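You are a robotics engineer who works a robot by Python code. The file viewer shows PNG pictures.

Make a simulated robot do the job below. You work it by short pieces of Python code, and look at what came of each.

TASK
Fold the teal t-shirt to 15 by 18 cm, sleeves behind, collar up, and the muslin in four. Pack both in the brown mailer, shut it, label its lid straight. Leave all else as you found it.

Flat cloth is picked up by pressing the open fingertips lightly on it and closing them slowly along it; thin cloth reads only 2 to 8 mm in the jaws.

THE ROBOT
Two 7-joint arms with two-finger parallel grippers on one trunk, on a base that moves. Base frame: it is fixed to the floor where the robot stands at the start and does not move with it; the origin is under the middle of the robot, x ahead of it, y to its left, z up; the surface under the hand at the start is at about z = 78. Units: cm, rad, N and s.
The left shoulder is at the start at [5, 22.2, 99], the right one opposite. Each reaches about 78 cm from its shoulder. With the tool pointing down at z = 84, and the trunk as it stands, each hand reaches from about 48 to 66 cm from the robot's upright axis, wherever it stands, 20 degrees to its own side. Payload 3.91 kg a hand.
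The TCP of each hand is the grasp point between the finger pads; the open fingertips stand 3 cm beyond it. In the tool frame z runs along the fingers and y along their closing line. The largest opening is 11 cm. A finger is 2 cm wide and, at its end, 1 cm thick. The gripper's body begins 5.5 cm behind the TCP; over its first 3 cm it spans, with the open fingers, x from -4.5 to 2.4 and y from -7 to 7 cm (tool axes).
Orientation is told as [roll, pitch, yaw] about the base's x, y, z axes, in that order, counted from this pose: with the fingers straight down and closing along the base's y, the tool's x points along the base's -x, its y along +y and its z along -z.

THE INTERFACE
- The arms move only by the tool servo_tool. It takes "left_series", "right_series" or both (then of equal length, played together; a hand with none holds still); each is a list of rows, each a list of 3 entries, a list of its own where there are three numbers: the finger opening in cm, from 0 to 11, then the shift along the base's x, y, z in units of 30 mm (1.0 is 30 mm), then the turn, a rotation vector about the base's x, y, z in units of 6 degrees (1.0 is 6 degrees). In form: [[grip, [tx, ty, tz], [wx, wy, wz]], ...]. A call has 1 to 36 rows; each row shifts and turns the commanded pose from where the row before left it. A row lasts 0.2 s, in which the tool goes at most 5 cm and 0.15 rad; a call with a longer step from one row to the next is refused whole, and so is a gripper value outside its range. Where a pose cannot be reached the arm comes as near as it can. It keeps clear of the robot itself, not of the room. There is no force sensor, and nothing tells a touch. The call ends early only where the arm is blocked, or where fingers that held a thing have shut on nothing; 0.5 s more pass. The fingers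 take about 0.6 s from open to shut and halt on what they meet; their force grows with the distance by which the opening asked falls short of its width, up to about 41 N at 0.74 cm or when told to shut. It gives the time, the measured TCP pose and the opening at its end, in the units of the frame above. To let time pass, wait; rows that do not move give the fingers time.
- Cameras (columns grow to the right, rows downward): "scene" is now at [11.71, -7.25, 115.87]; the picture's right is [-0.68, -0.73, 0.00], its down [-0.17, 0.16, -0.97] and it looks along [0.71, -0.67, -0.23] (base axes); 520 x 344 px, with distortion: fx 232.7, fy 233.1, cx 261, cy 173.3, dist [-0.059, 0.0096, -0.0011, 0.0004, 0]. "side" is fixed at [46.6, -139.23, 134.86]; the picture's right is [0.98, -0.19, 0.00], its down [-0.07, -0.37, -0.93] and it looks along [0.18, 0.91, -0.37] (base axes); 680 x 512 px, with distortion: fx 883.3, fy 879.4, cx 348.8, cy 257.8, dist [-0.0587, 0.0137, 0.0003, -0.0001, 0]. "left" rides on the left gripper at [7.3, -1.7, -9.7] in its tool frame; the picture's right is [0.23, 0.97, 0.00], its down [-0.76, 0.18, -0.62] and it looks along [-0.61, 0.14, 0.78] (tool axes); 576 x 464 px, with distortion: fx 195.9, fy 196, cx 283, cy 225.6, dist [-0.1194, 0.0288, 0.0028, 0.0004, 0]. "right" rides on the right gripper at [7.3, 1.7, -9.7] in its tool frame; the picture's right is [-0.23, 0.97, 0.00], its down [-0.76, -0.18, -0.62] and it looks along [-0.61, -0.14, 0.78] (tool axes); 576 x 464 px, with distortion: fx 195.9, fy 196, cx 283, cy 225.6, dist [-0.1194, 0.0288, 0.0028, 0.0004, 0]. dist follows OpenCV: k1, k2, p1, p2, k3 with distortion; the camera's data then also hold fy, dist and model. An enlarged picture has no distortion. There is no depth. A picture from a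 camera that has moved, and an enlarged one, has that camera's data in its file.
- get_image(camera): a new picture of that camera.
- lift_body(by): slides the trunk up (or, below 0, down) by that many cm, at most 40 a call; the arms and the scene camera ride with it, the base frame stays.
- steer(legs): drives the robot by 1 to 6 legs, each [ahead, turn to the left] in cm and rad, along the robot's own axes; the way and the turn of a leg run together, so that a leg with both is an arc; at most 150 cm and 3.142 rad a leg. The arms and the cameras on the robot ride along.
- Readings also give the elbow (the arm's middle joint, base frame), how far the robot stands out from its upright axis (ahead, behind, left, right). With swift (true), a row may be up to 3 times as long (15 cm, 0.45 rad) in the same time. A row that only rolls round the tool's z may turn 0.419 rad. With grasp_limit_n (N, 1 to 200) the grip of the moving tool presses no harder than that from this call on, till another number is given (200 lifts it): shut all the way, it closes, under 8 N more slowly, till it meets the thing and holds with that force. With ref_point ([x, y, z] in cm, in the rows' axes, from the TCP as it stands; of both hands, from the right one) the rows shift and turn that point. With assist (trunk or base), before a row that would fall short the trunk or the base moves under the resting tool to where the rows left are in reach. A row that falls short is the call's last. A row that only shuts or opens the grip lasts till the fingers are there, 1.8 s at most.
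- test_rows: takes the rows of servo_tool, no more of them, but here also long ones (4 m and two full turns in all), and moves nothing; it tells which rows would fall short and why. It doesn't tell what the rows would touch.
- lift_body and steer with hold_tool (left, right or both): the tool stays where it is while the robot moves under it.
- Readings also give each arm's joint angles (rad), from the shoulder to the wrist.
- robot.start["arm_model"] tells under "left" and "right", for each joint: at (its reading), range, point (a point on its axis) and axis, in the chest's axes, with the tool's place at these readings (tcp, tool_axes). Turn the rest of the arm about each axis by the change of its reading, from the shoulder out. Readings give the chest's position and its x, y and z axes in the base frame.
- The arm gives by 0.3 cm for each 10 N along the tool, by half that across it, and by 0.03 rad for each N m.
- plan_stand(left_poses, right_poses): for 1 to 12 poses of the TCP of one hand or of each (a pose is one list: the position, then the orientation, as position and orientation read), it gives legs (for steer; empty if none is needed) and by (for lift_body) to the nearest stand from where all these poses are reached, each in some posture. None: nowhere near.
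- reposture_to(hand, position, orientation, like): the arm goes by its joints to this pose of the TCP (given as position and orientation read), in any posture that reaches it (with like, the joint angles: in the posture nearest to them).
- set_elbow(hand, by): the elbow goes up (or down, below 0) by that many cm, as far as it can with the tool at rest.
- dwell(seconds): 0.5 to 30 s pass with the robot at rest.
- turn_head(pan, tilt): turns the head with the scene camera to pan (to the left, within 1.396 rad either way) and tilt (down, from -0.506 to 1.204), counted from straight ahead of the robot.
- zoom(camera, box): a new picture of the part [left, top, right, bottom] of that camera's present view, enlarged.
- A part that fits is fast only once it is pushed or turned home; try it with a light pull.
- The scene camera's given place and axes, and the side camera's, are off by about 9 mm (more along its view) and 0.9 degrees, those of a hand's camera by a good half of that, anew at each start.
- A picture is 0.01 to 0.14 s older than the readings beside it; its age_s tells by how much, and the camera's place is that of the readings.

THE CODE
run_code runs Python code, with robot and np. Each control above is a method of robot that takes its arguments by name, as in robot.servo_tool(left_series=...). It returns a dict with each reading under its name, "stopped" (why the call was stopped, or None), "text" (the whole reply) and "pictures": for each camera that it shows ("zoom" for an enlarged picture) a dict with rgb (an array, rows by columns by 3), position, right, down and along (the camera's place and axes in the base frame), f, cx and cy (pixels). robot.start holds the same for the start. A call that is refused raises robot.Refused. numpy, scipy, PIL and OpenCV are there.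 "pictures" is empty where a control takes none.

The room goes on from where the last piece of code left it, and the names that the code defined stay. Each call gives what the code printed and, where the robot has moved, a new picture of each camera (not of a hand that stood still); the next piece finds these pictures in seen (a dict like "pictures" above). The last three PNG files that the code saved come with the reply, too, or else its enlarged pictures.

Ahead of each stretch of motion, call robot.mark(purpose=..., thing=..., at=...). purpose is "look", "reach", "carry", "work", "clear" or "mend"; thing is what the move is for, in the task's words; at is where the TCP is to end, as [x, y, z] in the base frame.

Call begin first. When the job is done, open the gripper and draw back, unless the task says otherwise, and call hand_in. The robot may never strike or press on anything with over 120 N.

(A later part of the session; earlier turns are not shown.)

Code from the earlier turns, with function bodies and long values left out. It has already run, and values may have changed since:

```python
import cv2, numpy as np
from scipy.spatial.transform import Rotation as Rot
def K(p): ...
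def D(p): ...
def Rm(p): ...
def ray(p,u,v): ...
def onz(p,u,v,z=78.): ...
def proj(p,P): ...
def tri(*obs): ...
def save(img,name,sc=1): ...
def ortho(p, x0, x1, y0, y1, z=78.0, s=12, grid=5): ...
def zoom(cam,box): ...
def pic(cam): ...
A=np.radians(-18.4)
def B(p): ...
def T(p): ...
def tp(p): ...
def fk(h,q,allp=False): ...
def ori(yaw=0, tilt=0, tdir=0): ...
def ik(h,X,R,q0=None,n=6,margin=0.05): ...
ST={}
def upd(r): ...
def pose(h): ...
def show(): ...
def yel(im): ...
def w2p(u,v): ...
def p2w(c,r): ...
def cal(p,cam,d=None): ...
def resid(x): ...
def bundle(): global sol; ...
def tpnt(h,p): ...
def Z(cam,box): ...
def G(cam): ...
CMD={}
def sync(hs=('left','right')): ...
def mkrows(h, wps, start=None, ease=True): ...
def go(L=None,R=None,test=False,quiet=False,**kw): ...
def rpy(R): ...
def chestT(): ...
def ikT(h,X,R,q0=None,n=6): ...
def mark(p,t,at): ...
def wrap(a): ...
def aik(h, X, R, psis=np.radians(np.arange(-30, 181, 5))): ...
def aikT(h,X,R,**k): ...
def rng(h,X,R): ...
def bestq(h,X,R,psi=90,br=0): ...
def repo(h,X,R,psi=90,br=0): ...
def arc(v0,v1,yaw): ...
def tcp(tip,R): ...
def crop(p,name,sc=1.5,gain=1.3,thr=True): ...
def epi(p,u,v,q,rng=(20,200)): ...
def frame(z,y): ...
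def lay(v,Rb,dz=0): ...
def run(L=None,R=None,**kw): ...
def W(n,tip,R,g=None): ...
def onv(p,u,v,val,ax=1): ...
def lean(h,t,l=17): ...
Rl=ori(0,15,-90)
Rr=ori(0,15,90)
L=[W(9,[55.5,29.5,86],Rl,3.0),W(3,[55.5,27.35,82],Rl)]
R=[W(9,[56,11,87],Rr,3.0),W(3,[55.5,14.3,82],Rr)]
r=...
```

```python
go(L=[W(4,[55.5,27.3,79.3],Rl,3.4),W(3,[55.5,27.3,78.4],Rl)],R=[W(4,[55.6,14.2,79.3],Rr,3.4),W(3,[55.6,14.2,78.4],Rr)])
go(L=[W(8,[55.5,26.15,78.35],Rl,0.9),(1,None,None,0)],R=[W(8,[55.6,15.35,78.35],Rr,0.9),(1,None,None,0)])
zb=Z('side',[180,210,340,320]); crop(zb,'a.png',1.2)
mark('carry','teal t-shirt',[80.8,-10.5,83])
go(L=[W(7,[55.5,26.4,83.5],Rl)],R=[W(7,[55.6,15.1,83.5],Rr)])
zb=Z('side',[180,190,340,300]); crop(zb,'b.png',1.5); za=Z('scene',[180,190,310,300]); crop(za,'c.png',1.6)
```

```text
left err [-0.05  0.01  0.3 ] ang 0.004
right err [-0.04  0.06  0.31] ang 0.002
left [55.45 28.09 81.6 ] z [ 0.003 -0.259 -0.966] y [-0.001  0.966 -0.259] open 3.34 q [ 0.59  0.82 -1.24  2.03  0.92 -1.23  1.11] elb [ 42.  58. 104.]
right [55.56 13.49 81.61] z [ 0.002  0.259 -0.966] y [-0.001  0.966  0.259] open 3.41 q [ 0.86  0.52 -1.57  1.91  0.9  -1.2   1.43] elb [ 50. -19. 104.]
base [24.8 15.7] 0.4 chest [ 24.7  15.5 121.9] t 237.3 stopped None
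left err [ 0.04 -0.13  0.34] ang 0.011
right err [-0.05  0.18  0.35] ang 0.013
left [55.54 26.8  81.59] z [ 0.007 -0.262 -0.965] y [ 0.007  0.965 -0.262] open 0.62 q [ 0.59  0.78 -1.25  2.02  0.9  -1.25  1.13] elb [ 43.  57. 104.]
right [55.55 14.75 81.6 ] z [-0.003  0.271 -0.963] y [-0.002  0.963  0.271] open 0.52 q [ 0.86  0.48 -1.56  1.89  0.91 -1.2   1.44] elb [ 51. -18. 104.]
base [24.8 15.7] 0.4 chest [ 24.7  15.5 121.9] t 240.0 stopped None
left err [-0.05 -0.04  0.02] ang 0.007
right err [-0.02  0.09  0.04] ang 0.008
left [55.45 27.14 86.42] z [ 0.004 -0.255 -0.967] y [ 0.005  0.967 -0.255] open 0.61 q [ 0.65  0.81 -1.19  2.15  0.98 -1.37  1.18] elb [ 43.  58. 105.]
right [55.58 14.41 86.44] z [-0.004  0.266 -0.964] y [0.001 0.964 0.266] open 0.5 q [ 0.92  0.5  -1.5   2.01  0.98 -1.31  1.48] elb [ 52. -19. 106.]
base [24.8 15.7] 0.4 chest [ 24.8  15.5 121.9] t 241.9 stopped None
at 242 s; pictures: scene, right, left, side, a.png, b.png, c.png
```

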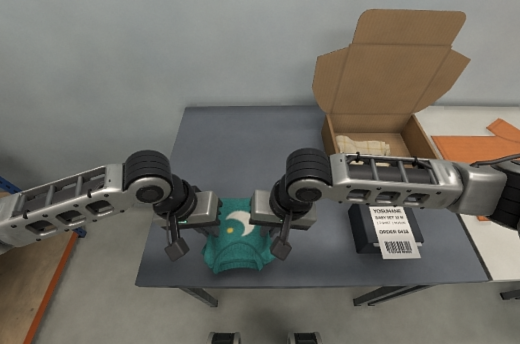

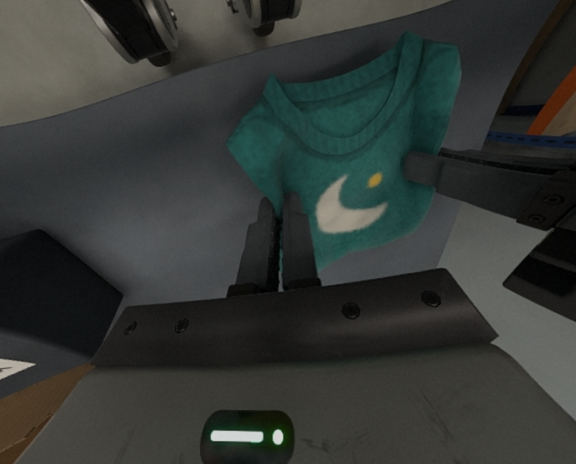

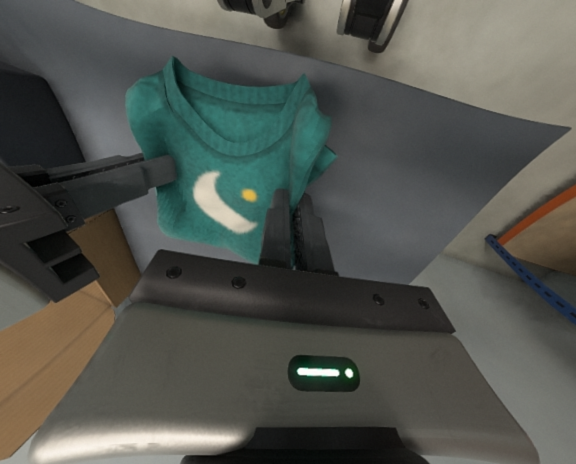

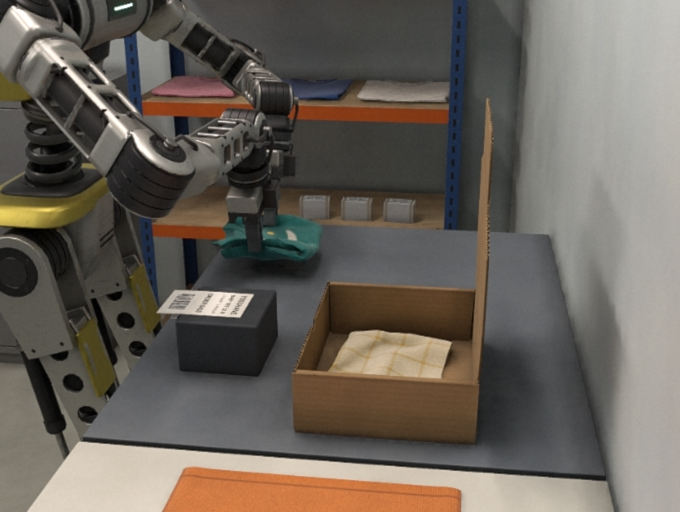

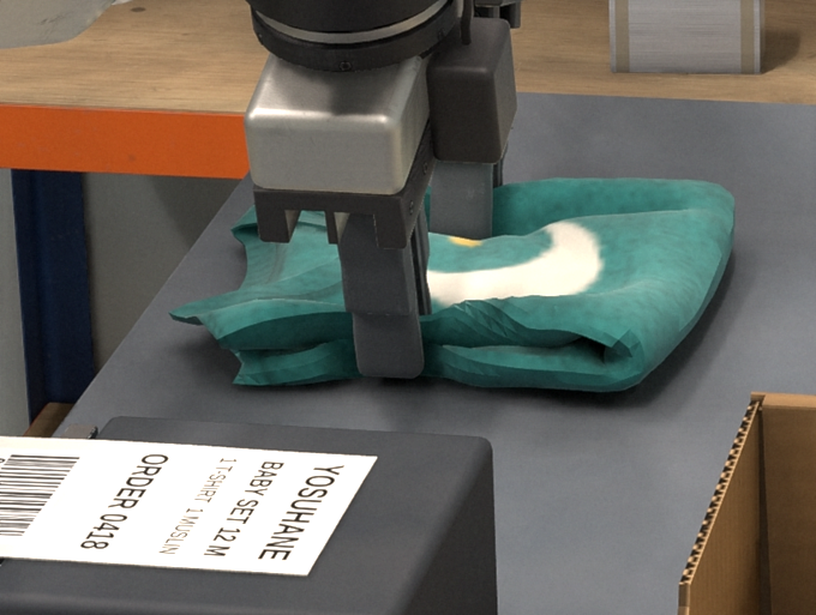

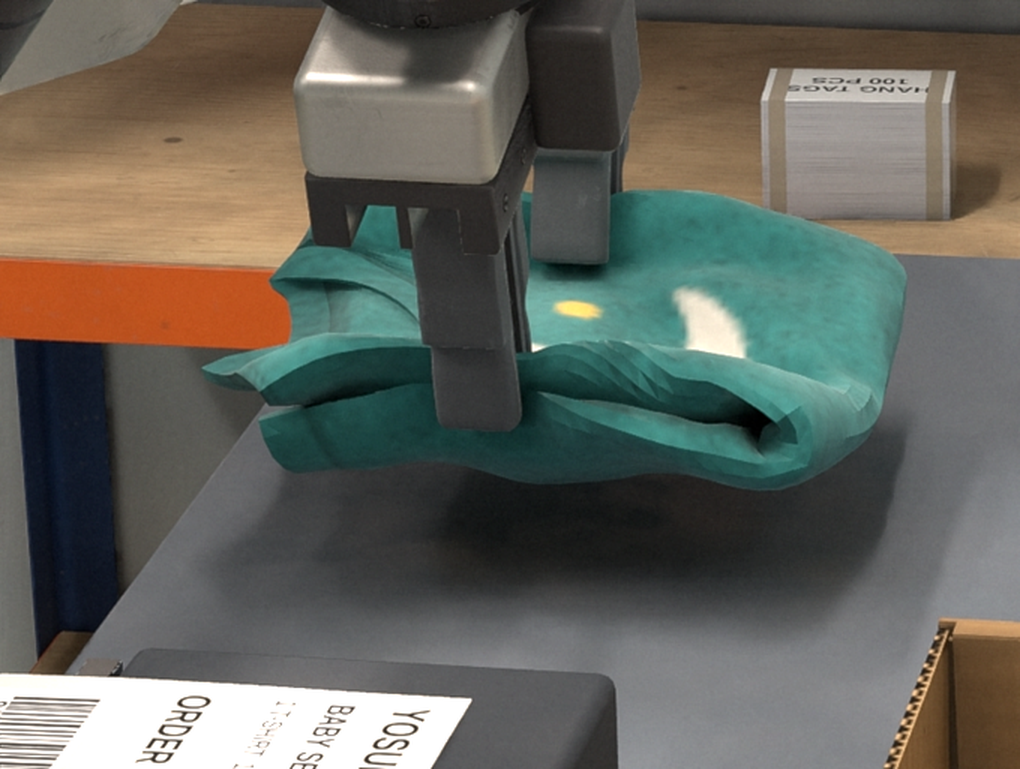

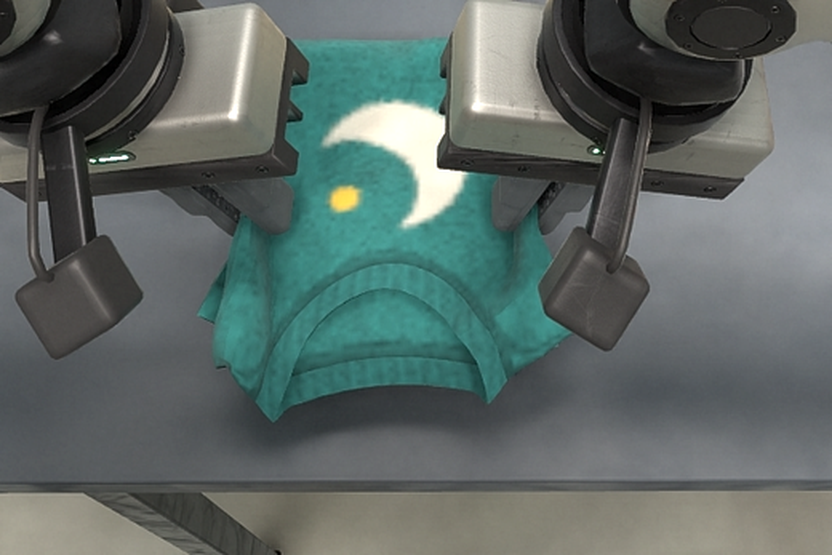

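```python
show()
p=G('side'); save(p,'side.png') if False else None
```

```text
left [55.45 27.14 86.42] z [ 0.004 -0.255 -0.967] y [ 0.005  0.967 -0.255] open 0.61 q [ 0.65  0.81 -1.19  2.15  0.98 -1.37  1.18] elb [ 43.  58. 105.]
right [55.58 14.41 86.44] z [-0.004  0.266 -0.964] y [0.001 0.964 0.266] open 0.5 q [ 0.92  0.5  -1.5   2.01  0.98 -1.31  1.48] elb [ 52. -19. 106.]
base [24.8 15.7] 0.4 chest [ 24.8  15.5 121.9] t 241.9 stopped None
at 242 s; pictures: none, as the robot has not moved
```

```python
ps=G('side'); pc=G('scene')
from PIL import Image
Image.fromarray(ps['rgb']).resize((1360,1024)).save('side.png'); Image.fromarray(pc['rgb']).resize((1040,688)).save('scene.png')
print({k:v for k,v in ST.items() if k not in('text',)})
```

```text
{'stopped': None, 'time_s': 241.9, 'left_position': [61.18, 8.25, 86.42], 'left_orientation': [-0.258, -0.005, -0.325], 'left_opening': 0.61, 'left_joint angles': [0.651, 0.813, -1.192, 2.149, 0.983, -1.367, 1.182], 'left_elbow': [59.5, 41.6, 105.0], 'right_position': [57.29, -3.87, 86.44], 'right_orientation': [0.269, 0.004, -0.321], 'right_opening': 0.5, 'right_joint angles': [0.922, 0.504, -1.503, 2.007, 0.979, -1.312, 1.482], 'right_elbow': [42.9, -34.5, 105.7], 'trunk travel left (down, up)': [-46.1, 2.1], 'robot x, y, heading': [28.51, 7.05, -0.314], 'stands out': [35.0, 29.0, 49.0, 41.0], 'chest position': [28.42, 6.92, 121.91], 'chest axes': [[0.9507, -0.3101, 0.0], [0.3101, 0.9507, 0.0], [0.0, 0.0, 1.0]], 'head pan, tilt': [0.0, 0.948], "left joints allow a turn about the tool's z of": [4.712, -2.618], "right joints allow a turn about the tool's z of": [2.269, -5.061]}
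at 242 s; pictures: side.png, scene.png
```

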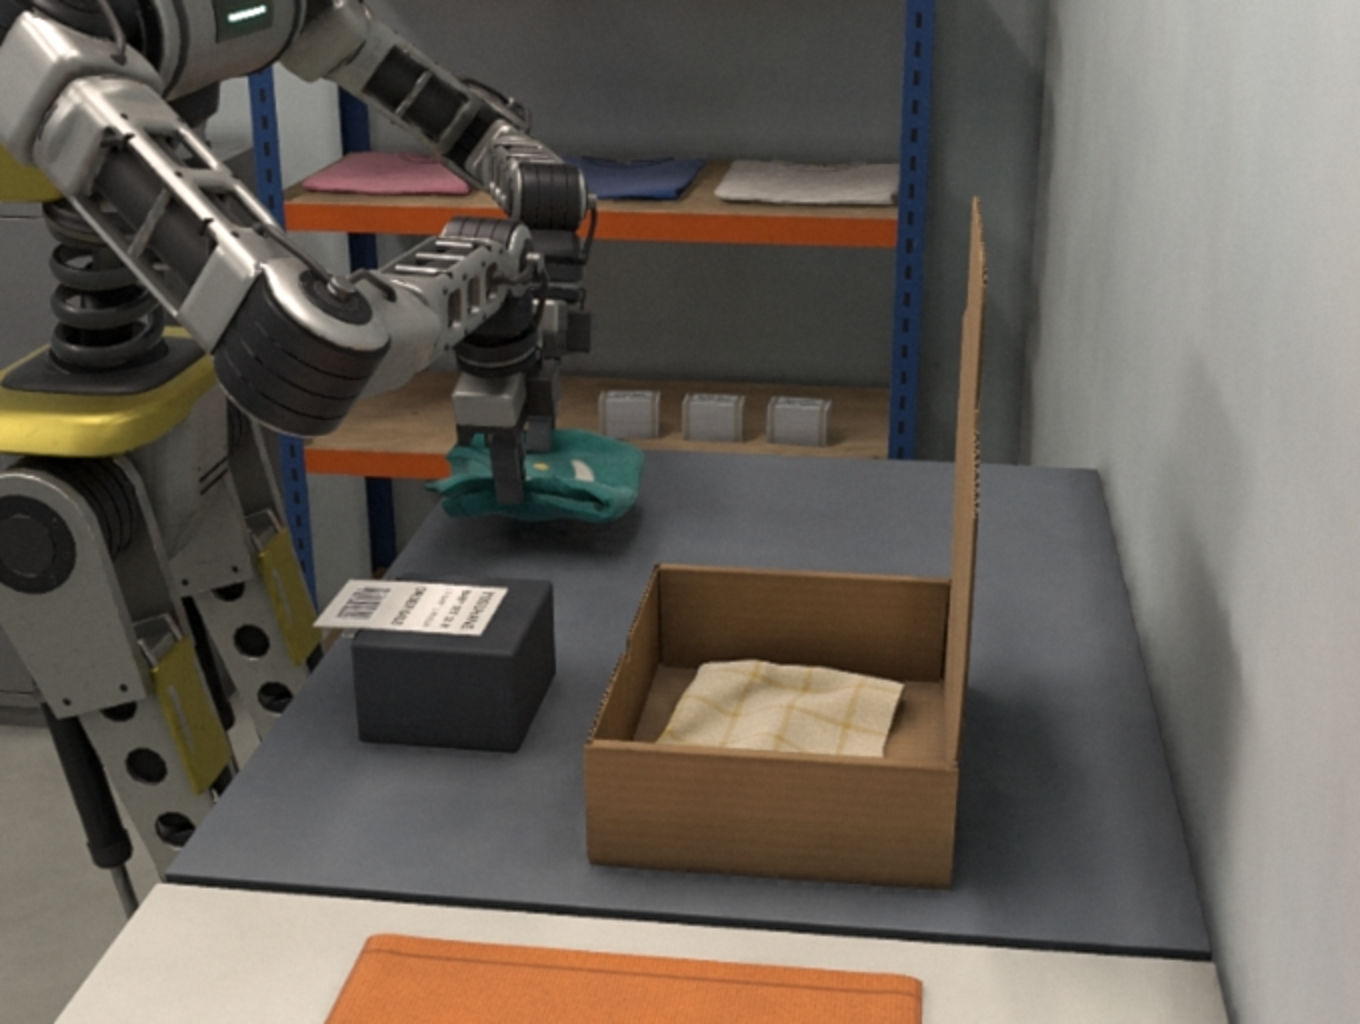

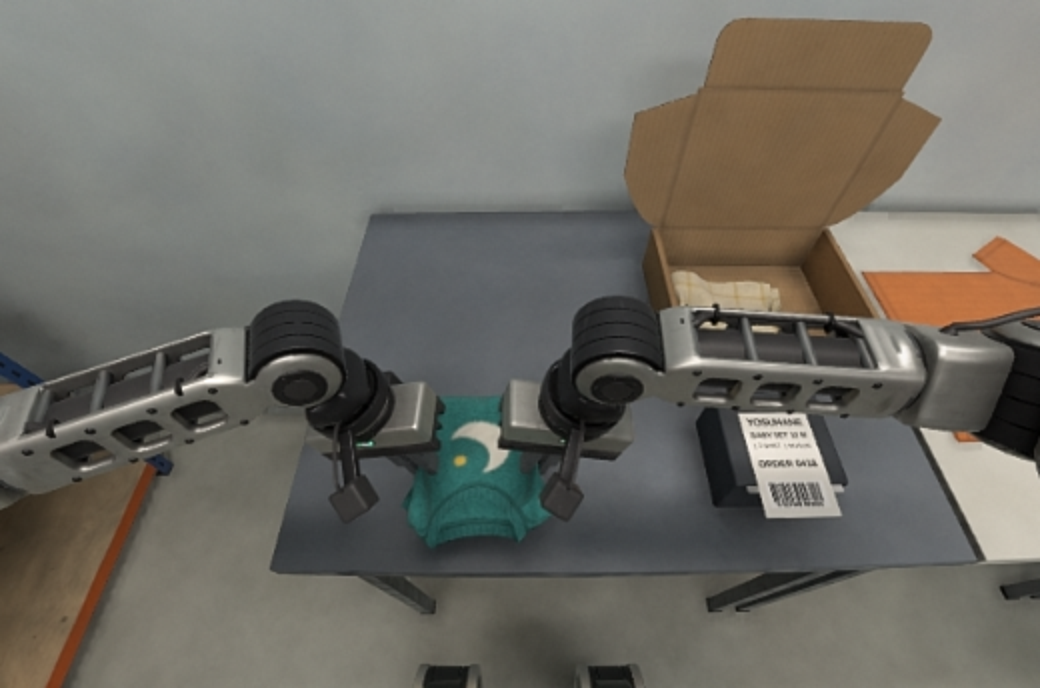

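```python
print('shelf foot',onz(pc,80,232,0).round(0), onz(pc,35,330,12).round(0))
Rl=ori(0,15,-90); Rr=ori(0,15,90)
print(CMD['left'][0],CMD['right'][0])
d=np.array([4.,0,11.])
mark('carry','teal t-shirt',(CMD['right'][0]+d))
L=[(7,CMD['left'][0]+d,None,0)]; Rw=[(7,CMD['right'][0]+d,None,0)]
run(L,Rw)
```

```text
shelf foot [ 86. 128.   0.] [ 35. 119.  12.]
[55.5        27.17645714 86.39777748] [55.6        14.32354286 86.39777748]
rows 7 max step 1.67 0.0
every row is in reach
left err [-0.01 -0.03  0.  ] ang 0.008
right err [-0.05  0.1   0.06] ang 0.009
left [59.49 27.15 97.4 ] z [ 0.004 -0.255 -0.967] y [ 0.006  0.967 -0.255] open 0.61 q [ 0.91  0.78 -1.04  2.17  1.28 -1.6   1.22] elb [ 48.  58. 109.]
right [59.55 14.42 97.46] z [-0.004  0.266 -0.964] y [-0.001  0.964  0.266] open 0.5 q [ 1.14  0.48 -1.33  2.03  1.27 -1.5   1.47] elb [ 55. -19. 111.]
base [24.8 15.7] 0.4 chest [ 24.8  15.5 121.9] t 243.9 stopped None
at 244 s; pictures: scene, right, left, side
```

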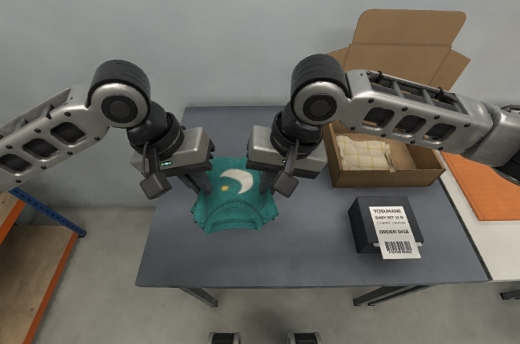

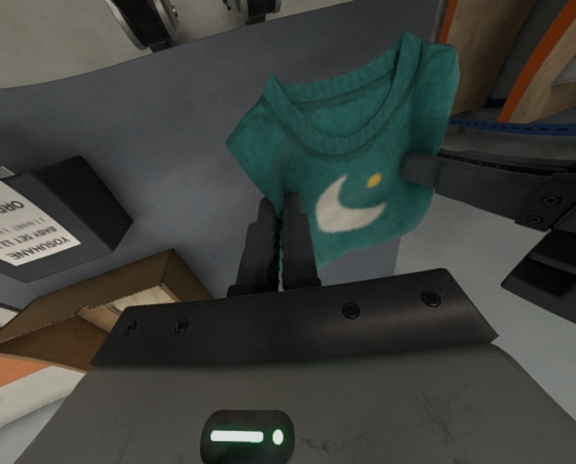

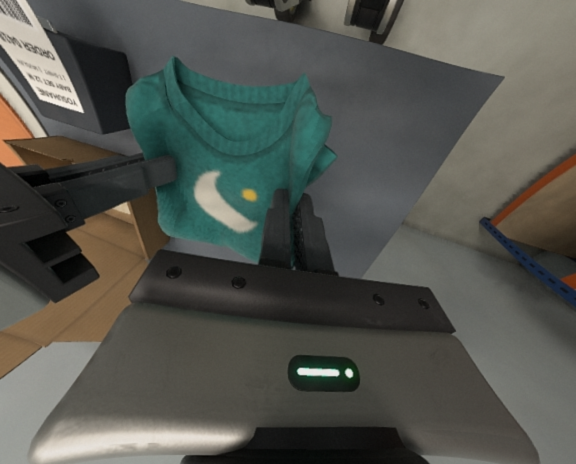

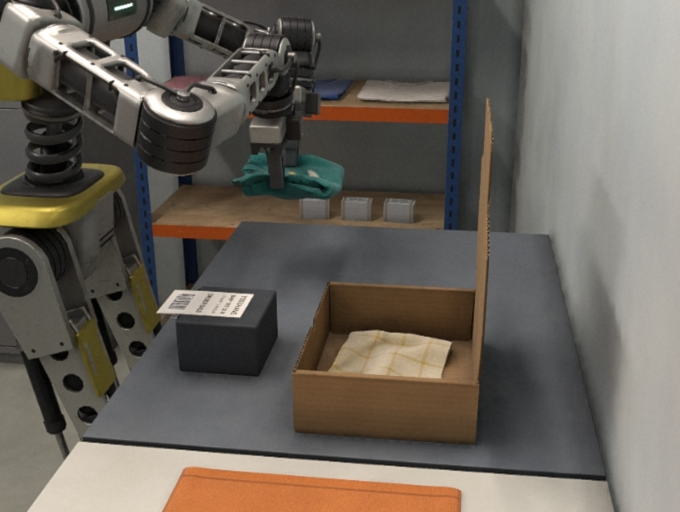

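```python
def simlegs(legs):
    b=ST['robot x, y, heading']; p=T([b[0],b[1],0])[:2].copy(); h=b[2]-A
    for d,t in legs:
        for i in range(200):
            p+=d/200*np.array([np.cos(h+t/400),np.sin(h+t/400)]); h+=t/200
        print(p.round(1),round(np.degrees(h),1))
legs=[[-10,-1.577],[26.5,0],[12.0,1.571]]
simlegs(legs)
mark('carry','teal t-shirt',[61,-14,97.4])
r=upd(robot.steer(legs=legs)); sync(); show(); print(r['text'][:300])
```

```text
[18.4 22. ] -89.9
[18.5 -4.5] -89.9
[ 26.1 -12.1] 0.1
left [60.73 -2.02 97.42] z [-0.004 -0.255 -0.967] y [ 0.033  0.966 -0.255] open 0.59 q [ 0.9   0.78 -1.04  2.17  1.28 -1.6   1.23] elb [ 50.  29. 109.]
right [ 60.29 -14.69  97.44] z [ 0.005  0.259 -0.966] y [0.033 0.965 0.259] open 0.49 q [ 1.14  0.48 -1.33  2.03  1.27 -1.5   1.47] elb [ 55. -47. 111.]
base [ 25.7 -12.4] -1.9 chest [ 25.6 -12.3 121.9] t 258.0 stopped stopped in leg 3: the robot was blocked (the scanner: something stands in the base's way); the commanded pose is now the measured one
time_s: 258.0
left_position: [56.99, -21.09, 97.42]
left_orientation: [-0.258, -0.005, -0.354]
left_opening: 0.59
left_joint angles: [0.904, 0.775, -1.044, 2.169, 1.281, -1.595, 1.225]
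left_elbow: [56.7, 11.5, 108.8]
right_position: [52.57, -32.97, 97.44]
right_orientation: [0.262, 0.004, -0.354]
ri
at 258 s; pictures: scene, right, left, side
```

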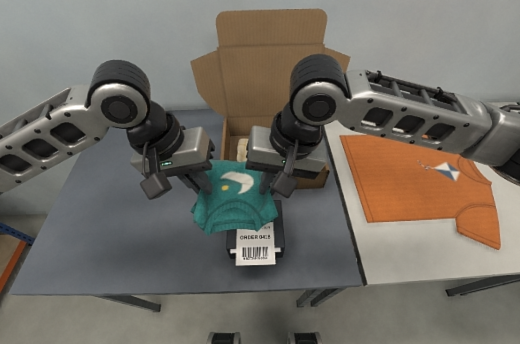

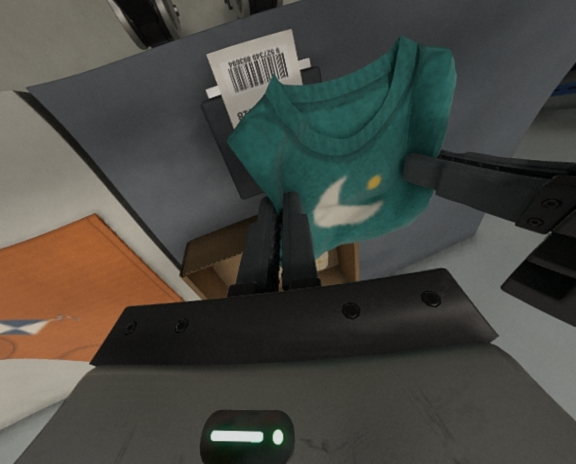

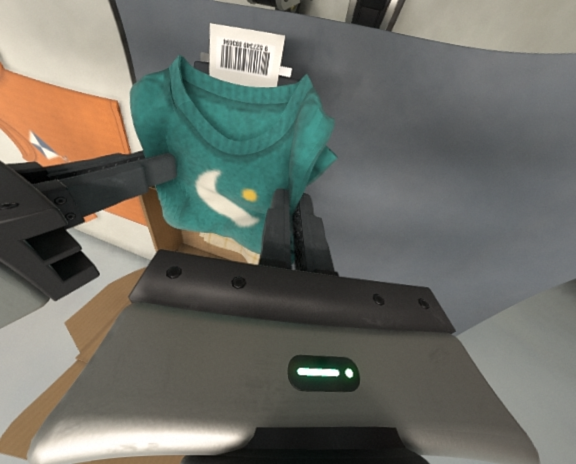

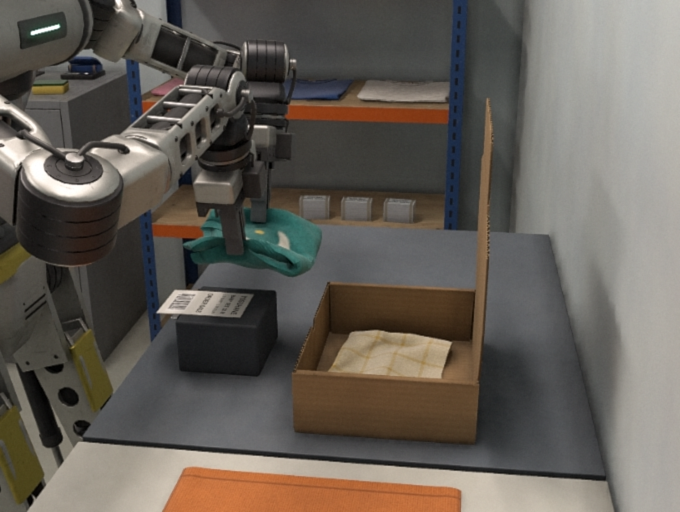

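```python
def overlay(p,pts,name,sc=2,gain=1.3,lines=None):
    im=np.clip(p['rgb'].astype(float)*gain,0,255).astype(np.uint8)
    im=cv2.resize(im,None,fx=sc,fy=sc,interpolation=cv2.INTER_CUBIC)
    if len(pts):
        uv=(proj(p,np.array(pts,float))+.5)*sc-.5
        for q in uv: cv2.circle(im,(int(round(q[0])),int(round(q[1]))),3,(255,0,0),1)
    save(im,name)
box=[[u,v,z] for u in(70.3,91.2) for v in(-30.1,-3.1) for z in(78,85.8)]
tips=[pose(h)[0]+3*pose(h)[1][:,2] for h in('left','right')]
p1=Z('scene',[170,0,400,230]); overlay(p1,box+tips,'a.png',2)
p2=Z('side',[150,150,520,450]); overlay(p2,box+tips,'b.png',2)
p3=G('right'); overlay(p3,box+tips,'c.png',2)
print(tips, p1['rgb'].shape,p2['rgb'].shape)
```

```text
[array([60.72283029, -2.78846153, 94.51932964]), array([ 60.30330492, -13.91377246,  94.54240153])] (347, 520, 3) (513, 680, 3)
at 261 s; pictures: a.png, b.png, c.png
```

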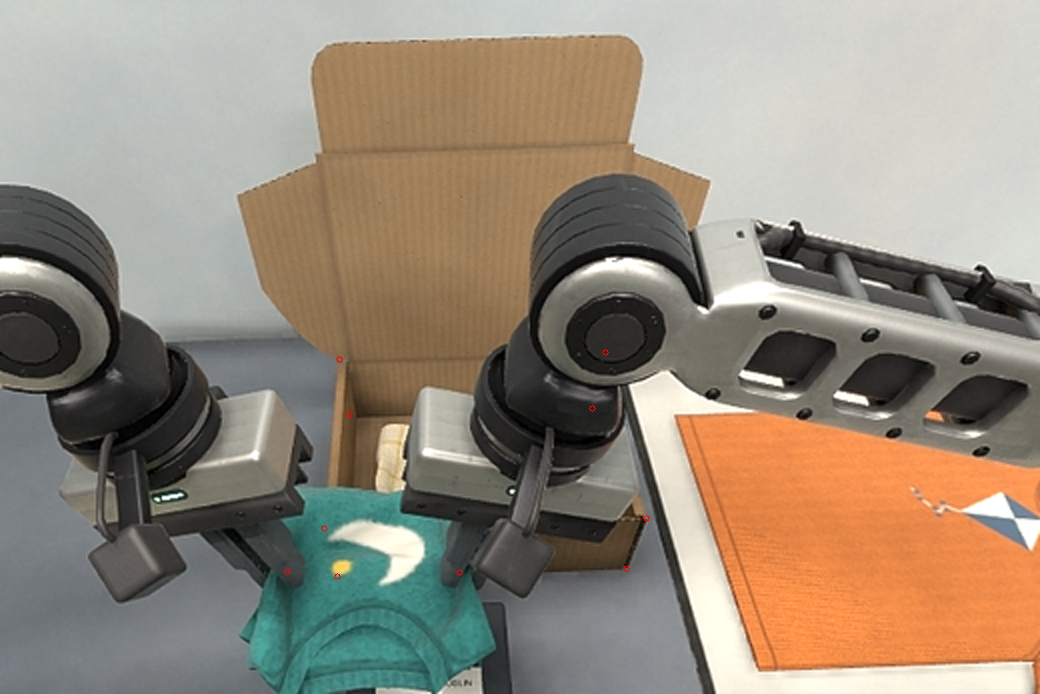

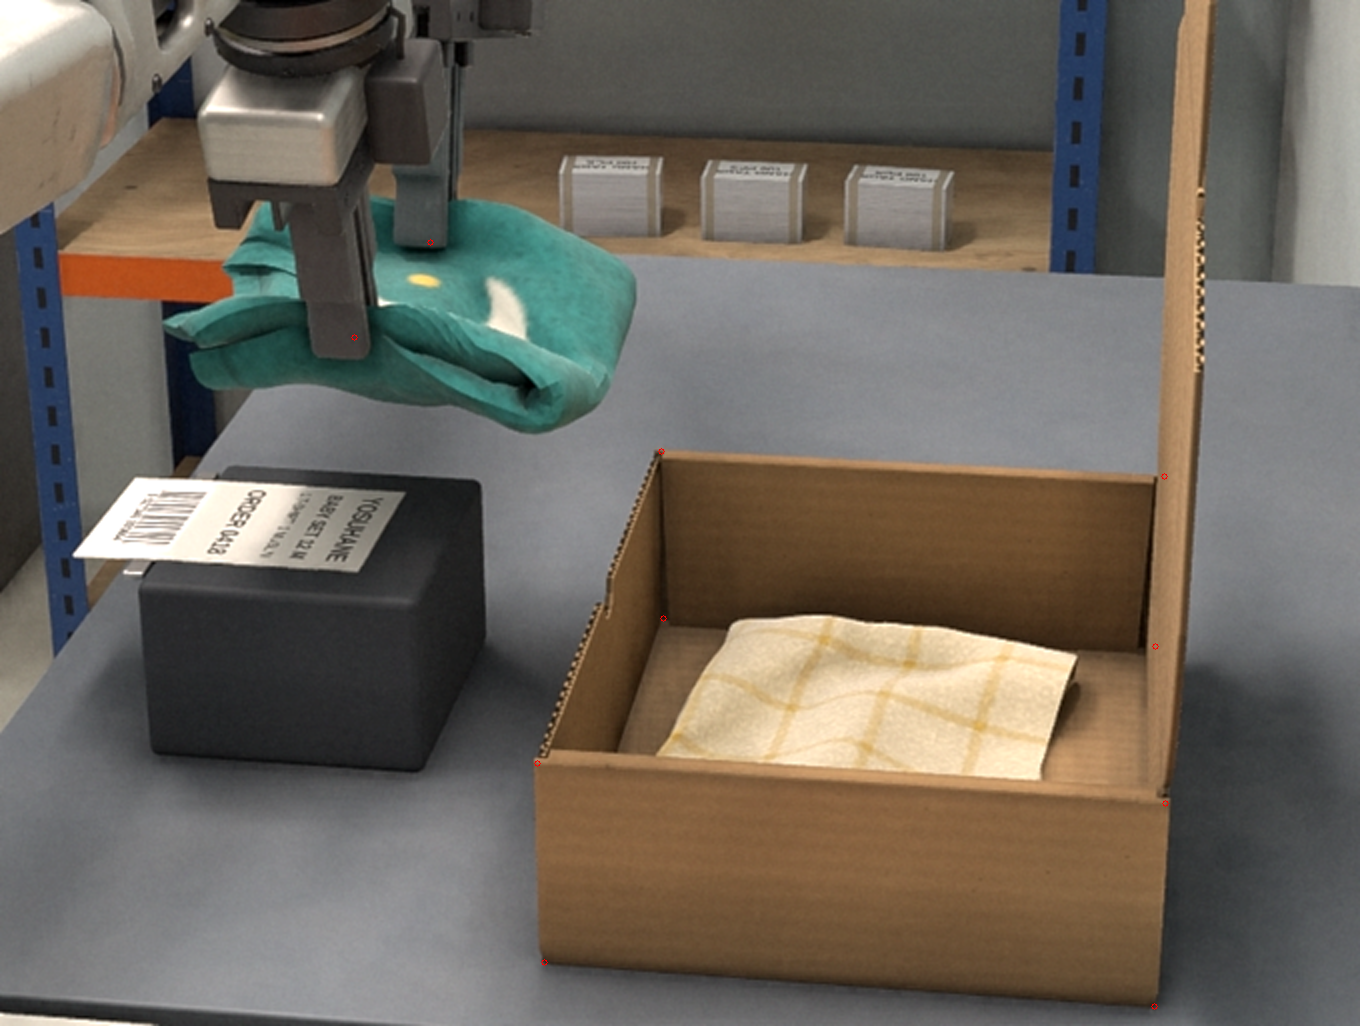

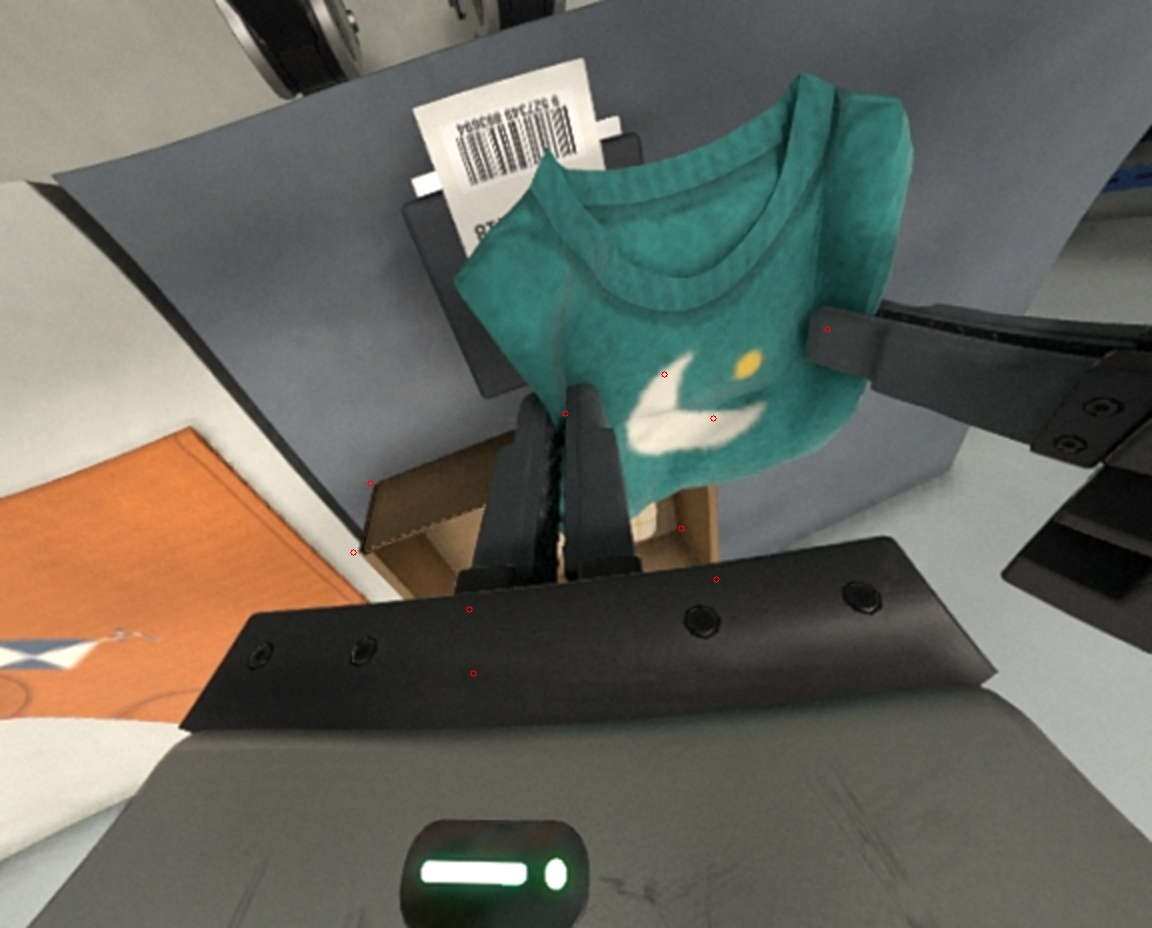

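```python
for nm,(x,y),v in [('far',(636,285),-4),('far',(636,285),-6),('farR',(612,380),-11),('farR bottom',(535,432),-14.5),('collarR',(165,322),-13.5),('near bottom',(210,390),-14),('tipR',(341,358),-15.3),('tipL',(421,248),-3.6),('muslin far',(1077,655),-6.5),('muslin top',(830,615),-6.5)]:
    print(nm,onv(p2,x/2-.25,y/2-.25,v).round(1))
```

```text
far [69.5 -4.  93.5]
far [69.8 -6.  94.2]
farR [ 69.7 -11.   92.1]
farR bottom [ 67.3 -14.5  91.2]
collarR [ 52.8 -13.5  94.6]
near bottom [ 54.5 -14.   92.1]
tipR [ 60.1 -15.3  94.2]
tipL [60.5 -3.6 94.5]
muslin far [88.  -6.5 79.1]
muslin top [77.8 -6.5 80.3]
at 261 s; pictures: none, as the robot has not moved
```

```python
def pit(deg): return Rot.from_euler('y',-deg,degrees=True).as_matrix()   # fingers swing forward (+u)
print((pit(6)@Rl)[:,2])
vc=-16.3; hs=5.6
Rl2=pit(6)@Rl; Rr2=pit(6)@Rr
L=[W(7,[76,vc+hs+1,93],Rl2,0),W(4,[80.6,vc+hs,89.5],Rl2,0),W(4,[80.6,vc+hs,84.5],Rl2,0)]
Rw=[W(7,[76,vc-hs+1,93],Rr2,0),W(4,[80.6,vc-hs,89.5],Rr2,0),W(4,[80.6,vc-hs,84.5],Rr2,0)]
mark('carry','teal t-shirt',tcp([80.6,vc-hs,84.5],Rr2))
run(L,Rw)
p2=Z('side',[250,200,520,440]); crop(p2,'b.png',1.5)
```

```text
[ 0.10096674 -0.25881905 -0.96063438]
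rows 15 max step 3.13 0.016
every row is in reach
left err [ 0.04 -0.04 -0.03] ang 0.005
right err [ 0.01  0.04 -0.07] ang 0.003
left [80.34 -9.96 87.35] z [ 0.097 -0.262 -0.96 ] y [ 0.026  0.965 -0.261] open 0.59 q [ 1.01  0.23 -1.13  1.1   1.08 -1.3   0.74] elb [ 57.  14. 107.]
right [ 80.31 -22.64  87.31] z [ 0.101  0.261 -0.96 ] y [-0.029  0.965  0.26 ] open 0.49 q [ 1.1   0.37 -1.3   1.13  1.28 -1.22  0.64] elb [ 55. -44. 110.]
base [ 25.7 -12.4] -1.9 chest [ 25.6 -12.3 121.9] t 264.0 stopped None
at 264 s; pictures: scene, right, left, side, b.png
```

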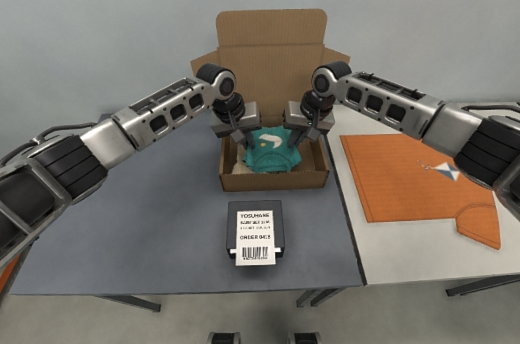

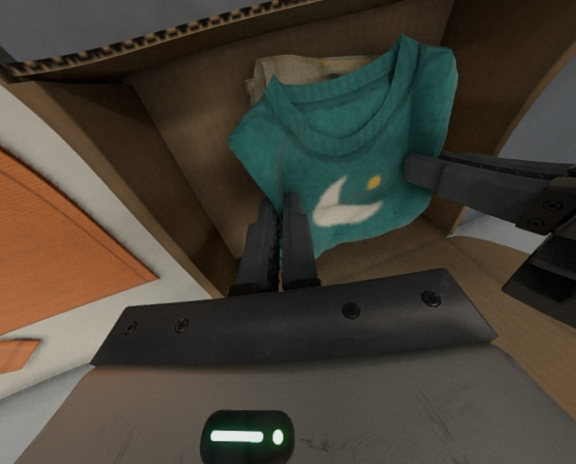

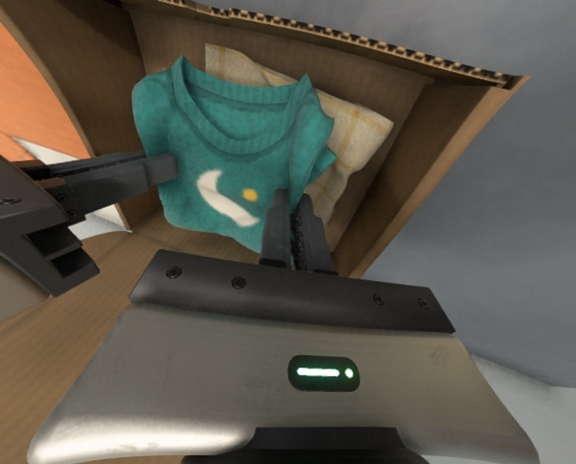

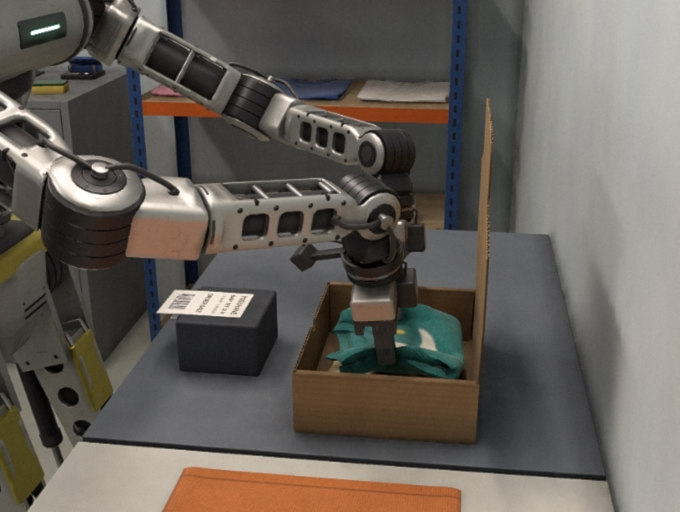

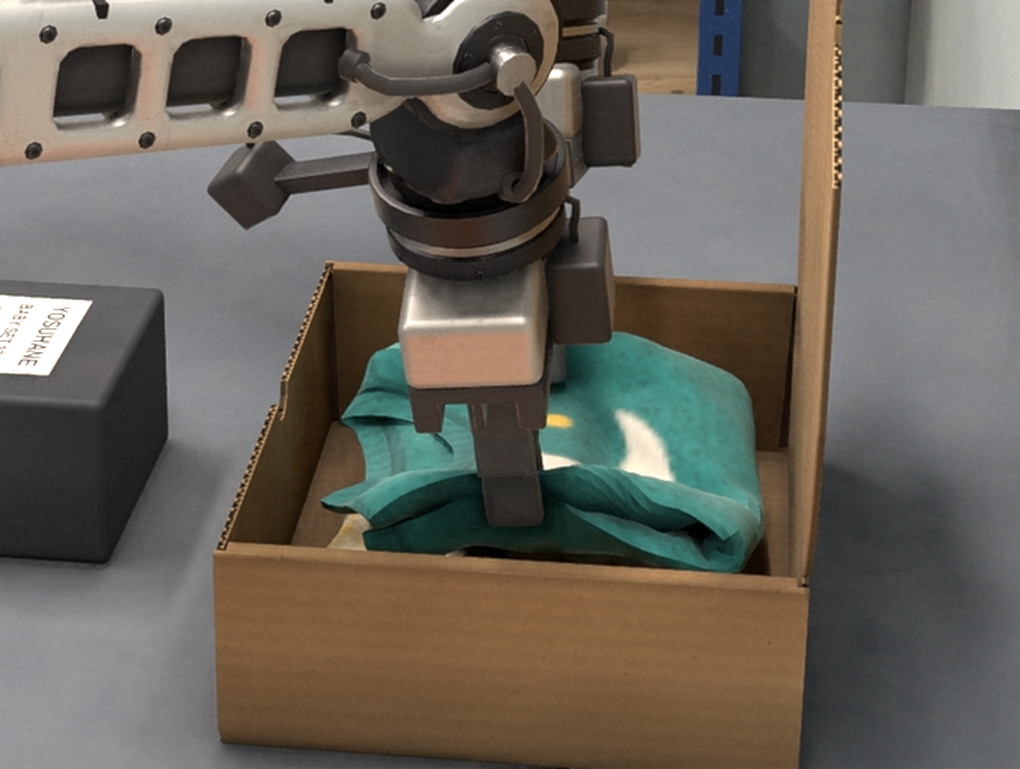

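```python
Rl3=pit(2)@Rl; Rr3=pit(2)@Rr
mark('carry','teal t-shirt',tcp([80.6,vc-5.9,80.6],Rr3))
L=[W(6,[80.6,vc+5.9,80.6],Rl3,0)]; Rw=[W(6,[80.6,vc-5.9,80.6],Rr3,0)]
go(L,Rw)
Rl4=pit(2)@ori(0,9,-90); Rr4=pit(2)@ori(0,9,90)
mark('clear','teal t-shirt',tcp([79,vc-7.8,90],Rr4))
L=[W(5,[80.6,vc+7.1,80.9],Rl4,3.0),W(2,[80.6,vc+7.4,82.5],Rl4,3.2),W(4,[80,vc+7.8,90],Rl4,3.2)]
Rw=[W(5,[80.6,vc-7.1,80.9],Rr4,3.0),W(2,[80.6,vc-7.4,82.5],Rr4,3.2),W(4,[80,vc-7.8,90],Rr4,3.2)]
run(L,Rw)
p2=Z('side',[250,200,520,440]); crop(p2,'b.png',1.5)
p1=Z('scene',[210,110,340,200]); crop(p1,'a.png',2)
```

```text
left err [-0.02  0.01  0.  ] ang 0.008
right err [-0.    0.07  0.02] ang 0.0
left [80.48 -9.62 83.5 ] z [ 0.038 -0.264 -0.964] y [ 0.012  0.965 -0.264] open 0.59 q [ 1.    0.17 -1.15  0.91  1.13 -1.25  0.64] elb [ 57.  12. 107.]
right [ 80.49 -22.9   83.52] z [ 0.034  0.259 -0.965] y [-0.009  0.966  0.259] open 0.49 q [ 1.06  0.28 -1.29  0.92  1.32 -1.21  0.52] elb [ 55. -42. 108.]
base [ 25.7 -12.4] -1.9 chest [ 25.6 -12.3 122. ] t 266.1 stopped None
rows 11 max step 2.44 0.021
every row is in reach
left err [0.02 0.08 0.01] ang 0.005
right err [ 0.05 -0.05 -0.  ] ang 0.004
left [79.92 -7.95 92.97] z [ 0.036 -0.158 -0.987] y [ 0.01   0.987 -0.158] open 3.29 q [ 1.14  0.26 -1.16  1.16  1.15 -1.51  0.81] elb [ 58.  15. 110.]
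right [ 79.95 -24.62  92.96] z [ 0.037  0.154 -0.987] y [-0.008  0.988  0.154] open 3.05 q [ 1.22  0.39 -1.31  1.19  1.32 -1.43  0.71] elb [ 56. -45. 113.]
base [ 25.7 -12.4] -1.9 chest [ 25.6 -12.3 121.9] t 268.9 stopped None
at 269 s; pictures: scene, right, left, side, b.png, a.png
```

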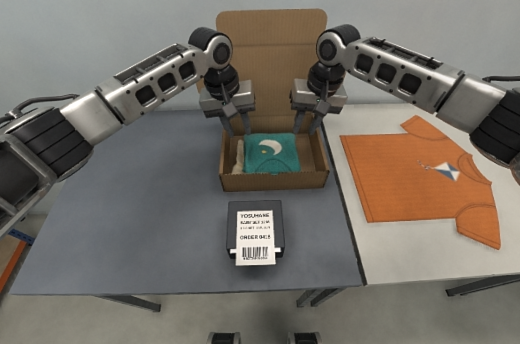

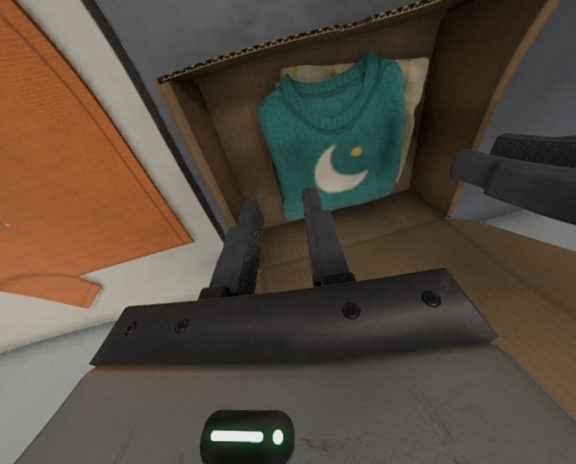

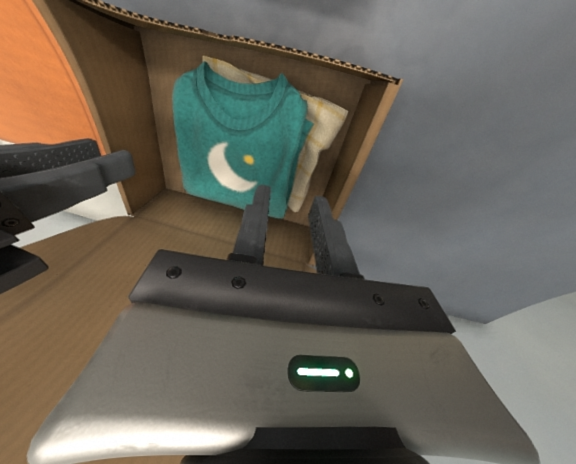

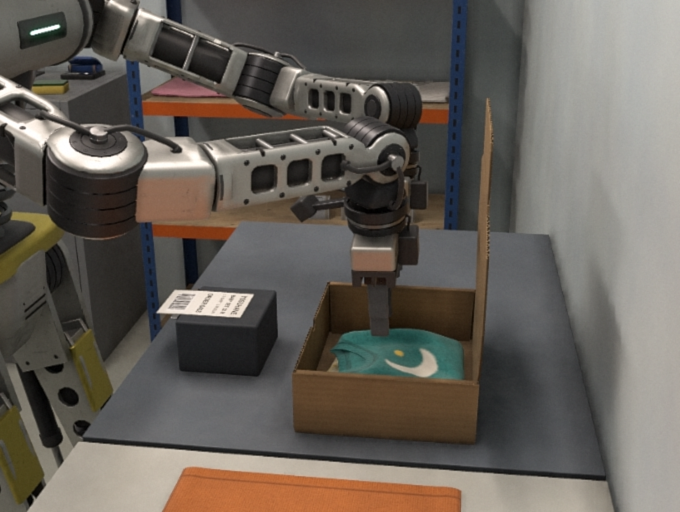

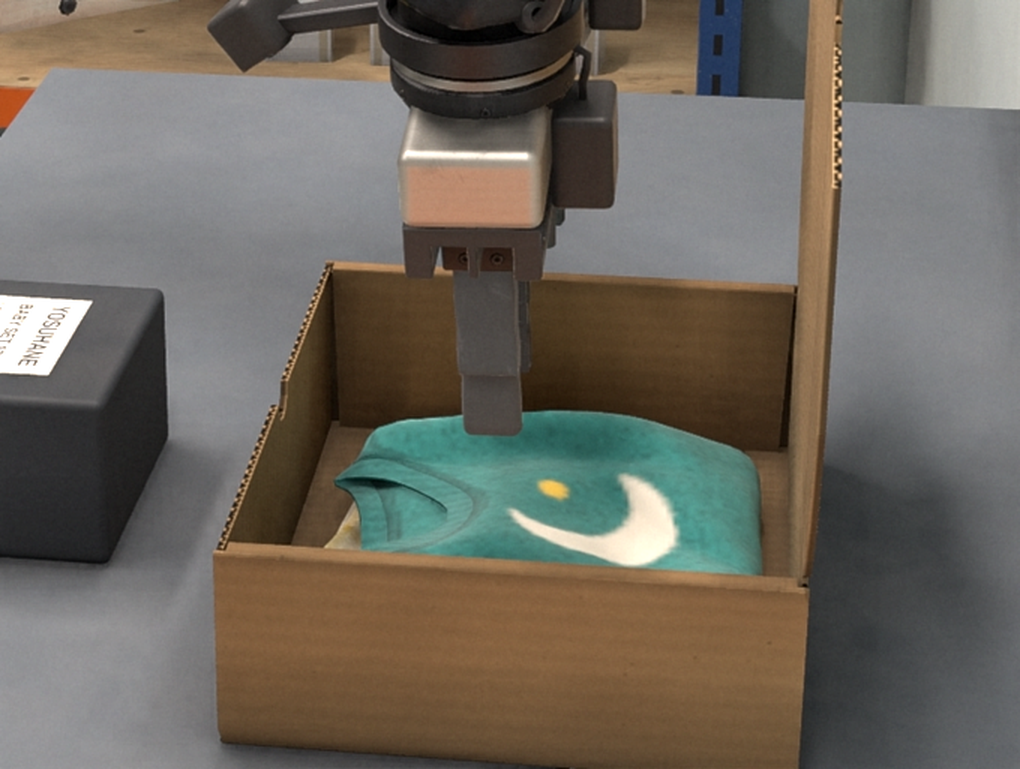

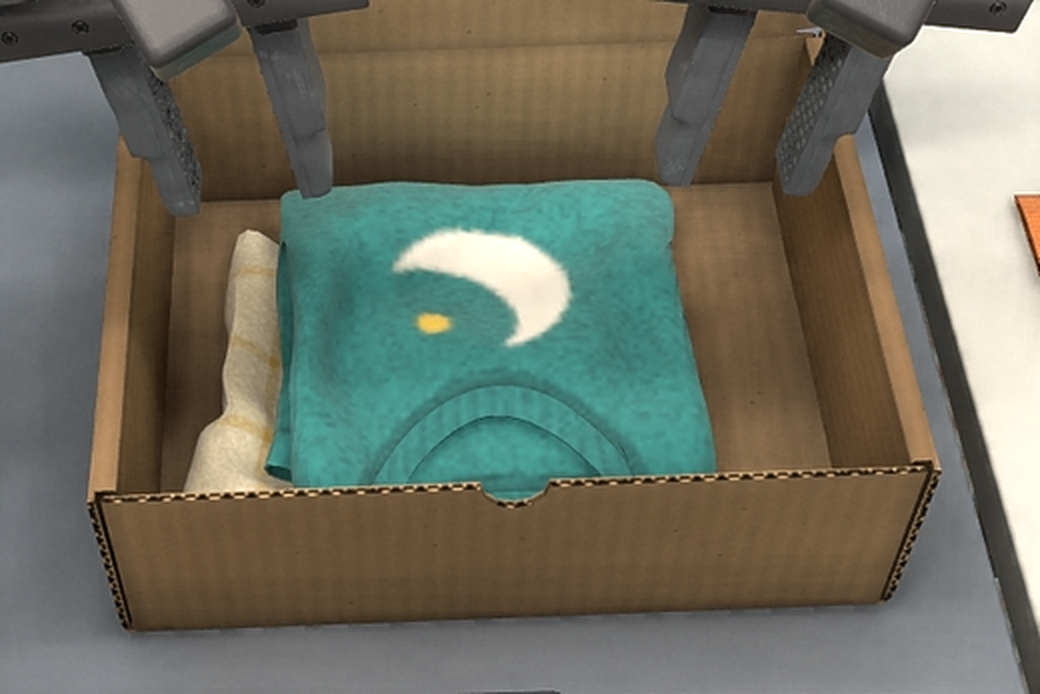

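```python
pl=Z('left',[140,20,380,230]); pr=Z('right',[220,20,460,240])
crop(pl,'a.png',2,1.6); crop(pr,'b.png',2,1.6)
o1=ortho(pl,68,93,-31,-2,81.5,24,5); o2=ortho(pr,68,93,-31,-2,81.5,24,5)
save(np.clip(np.hstack([o1,o2])*1.6,0,255),'c.png')
```

```text
at 269 s; pictures: a.png, b.png, c.png
```

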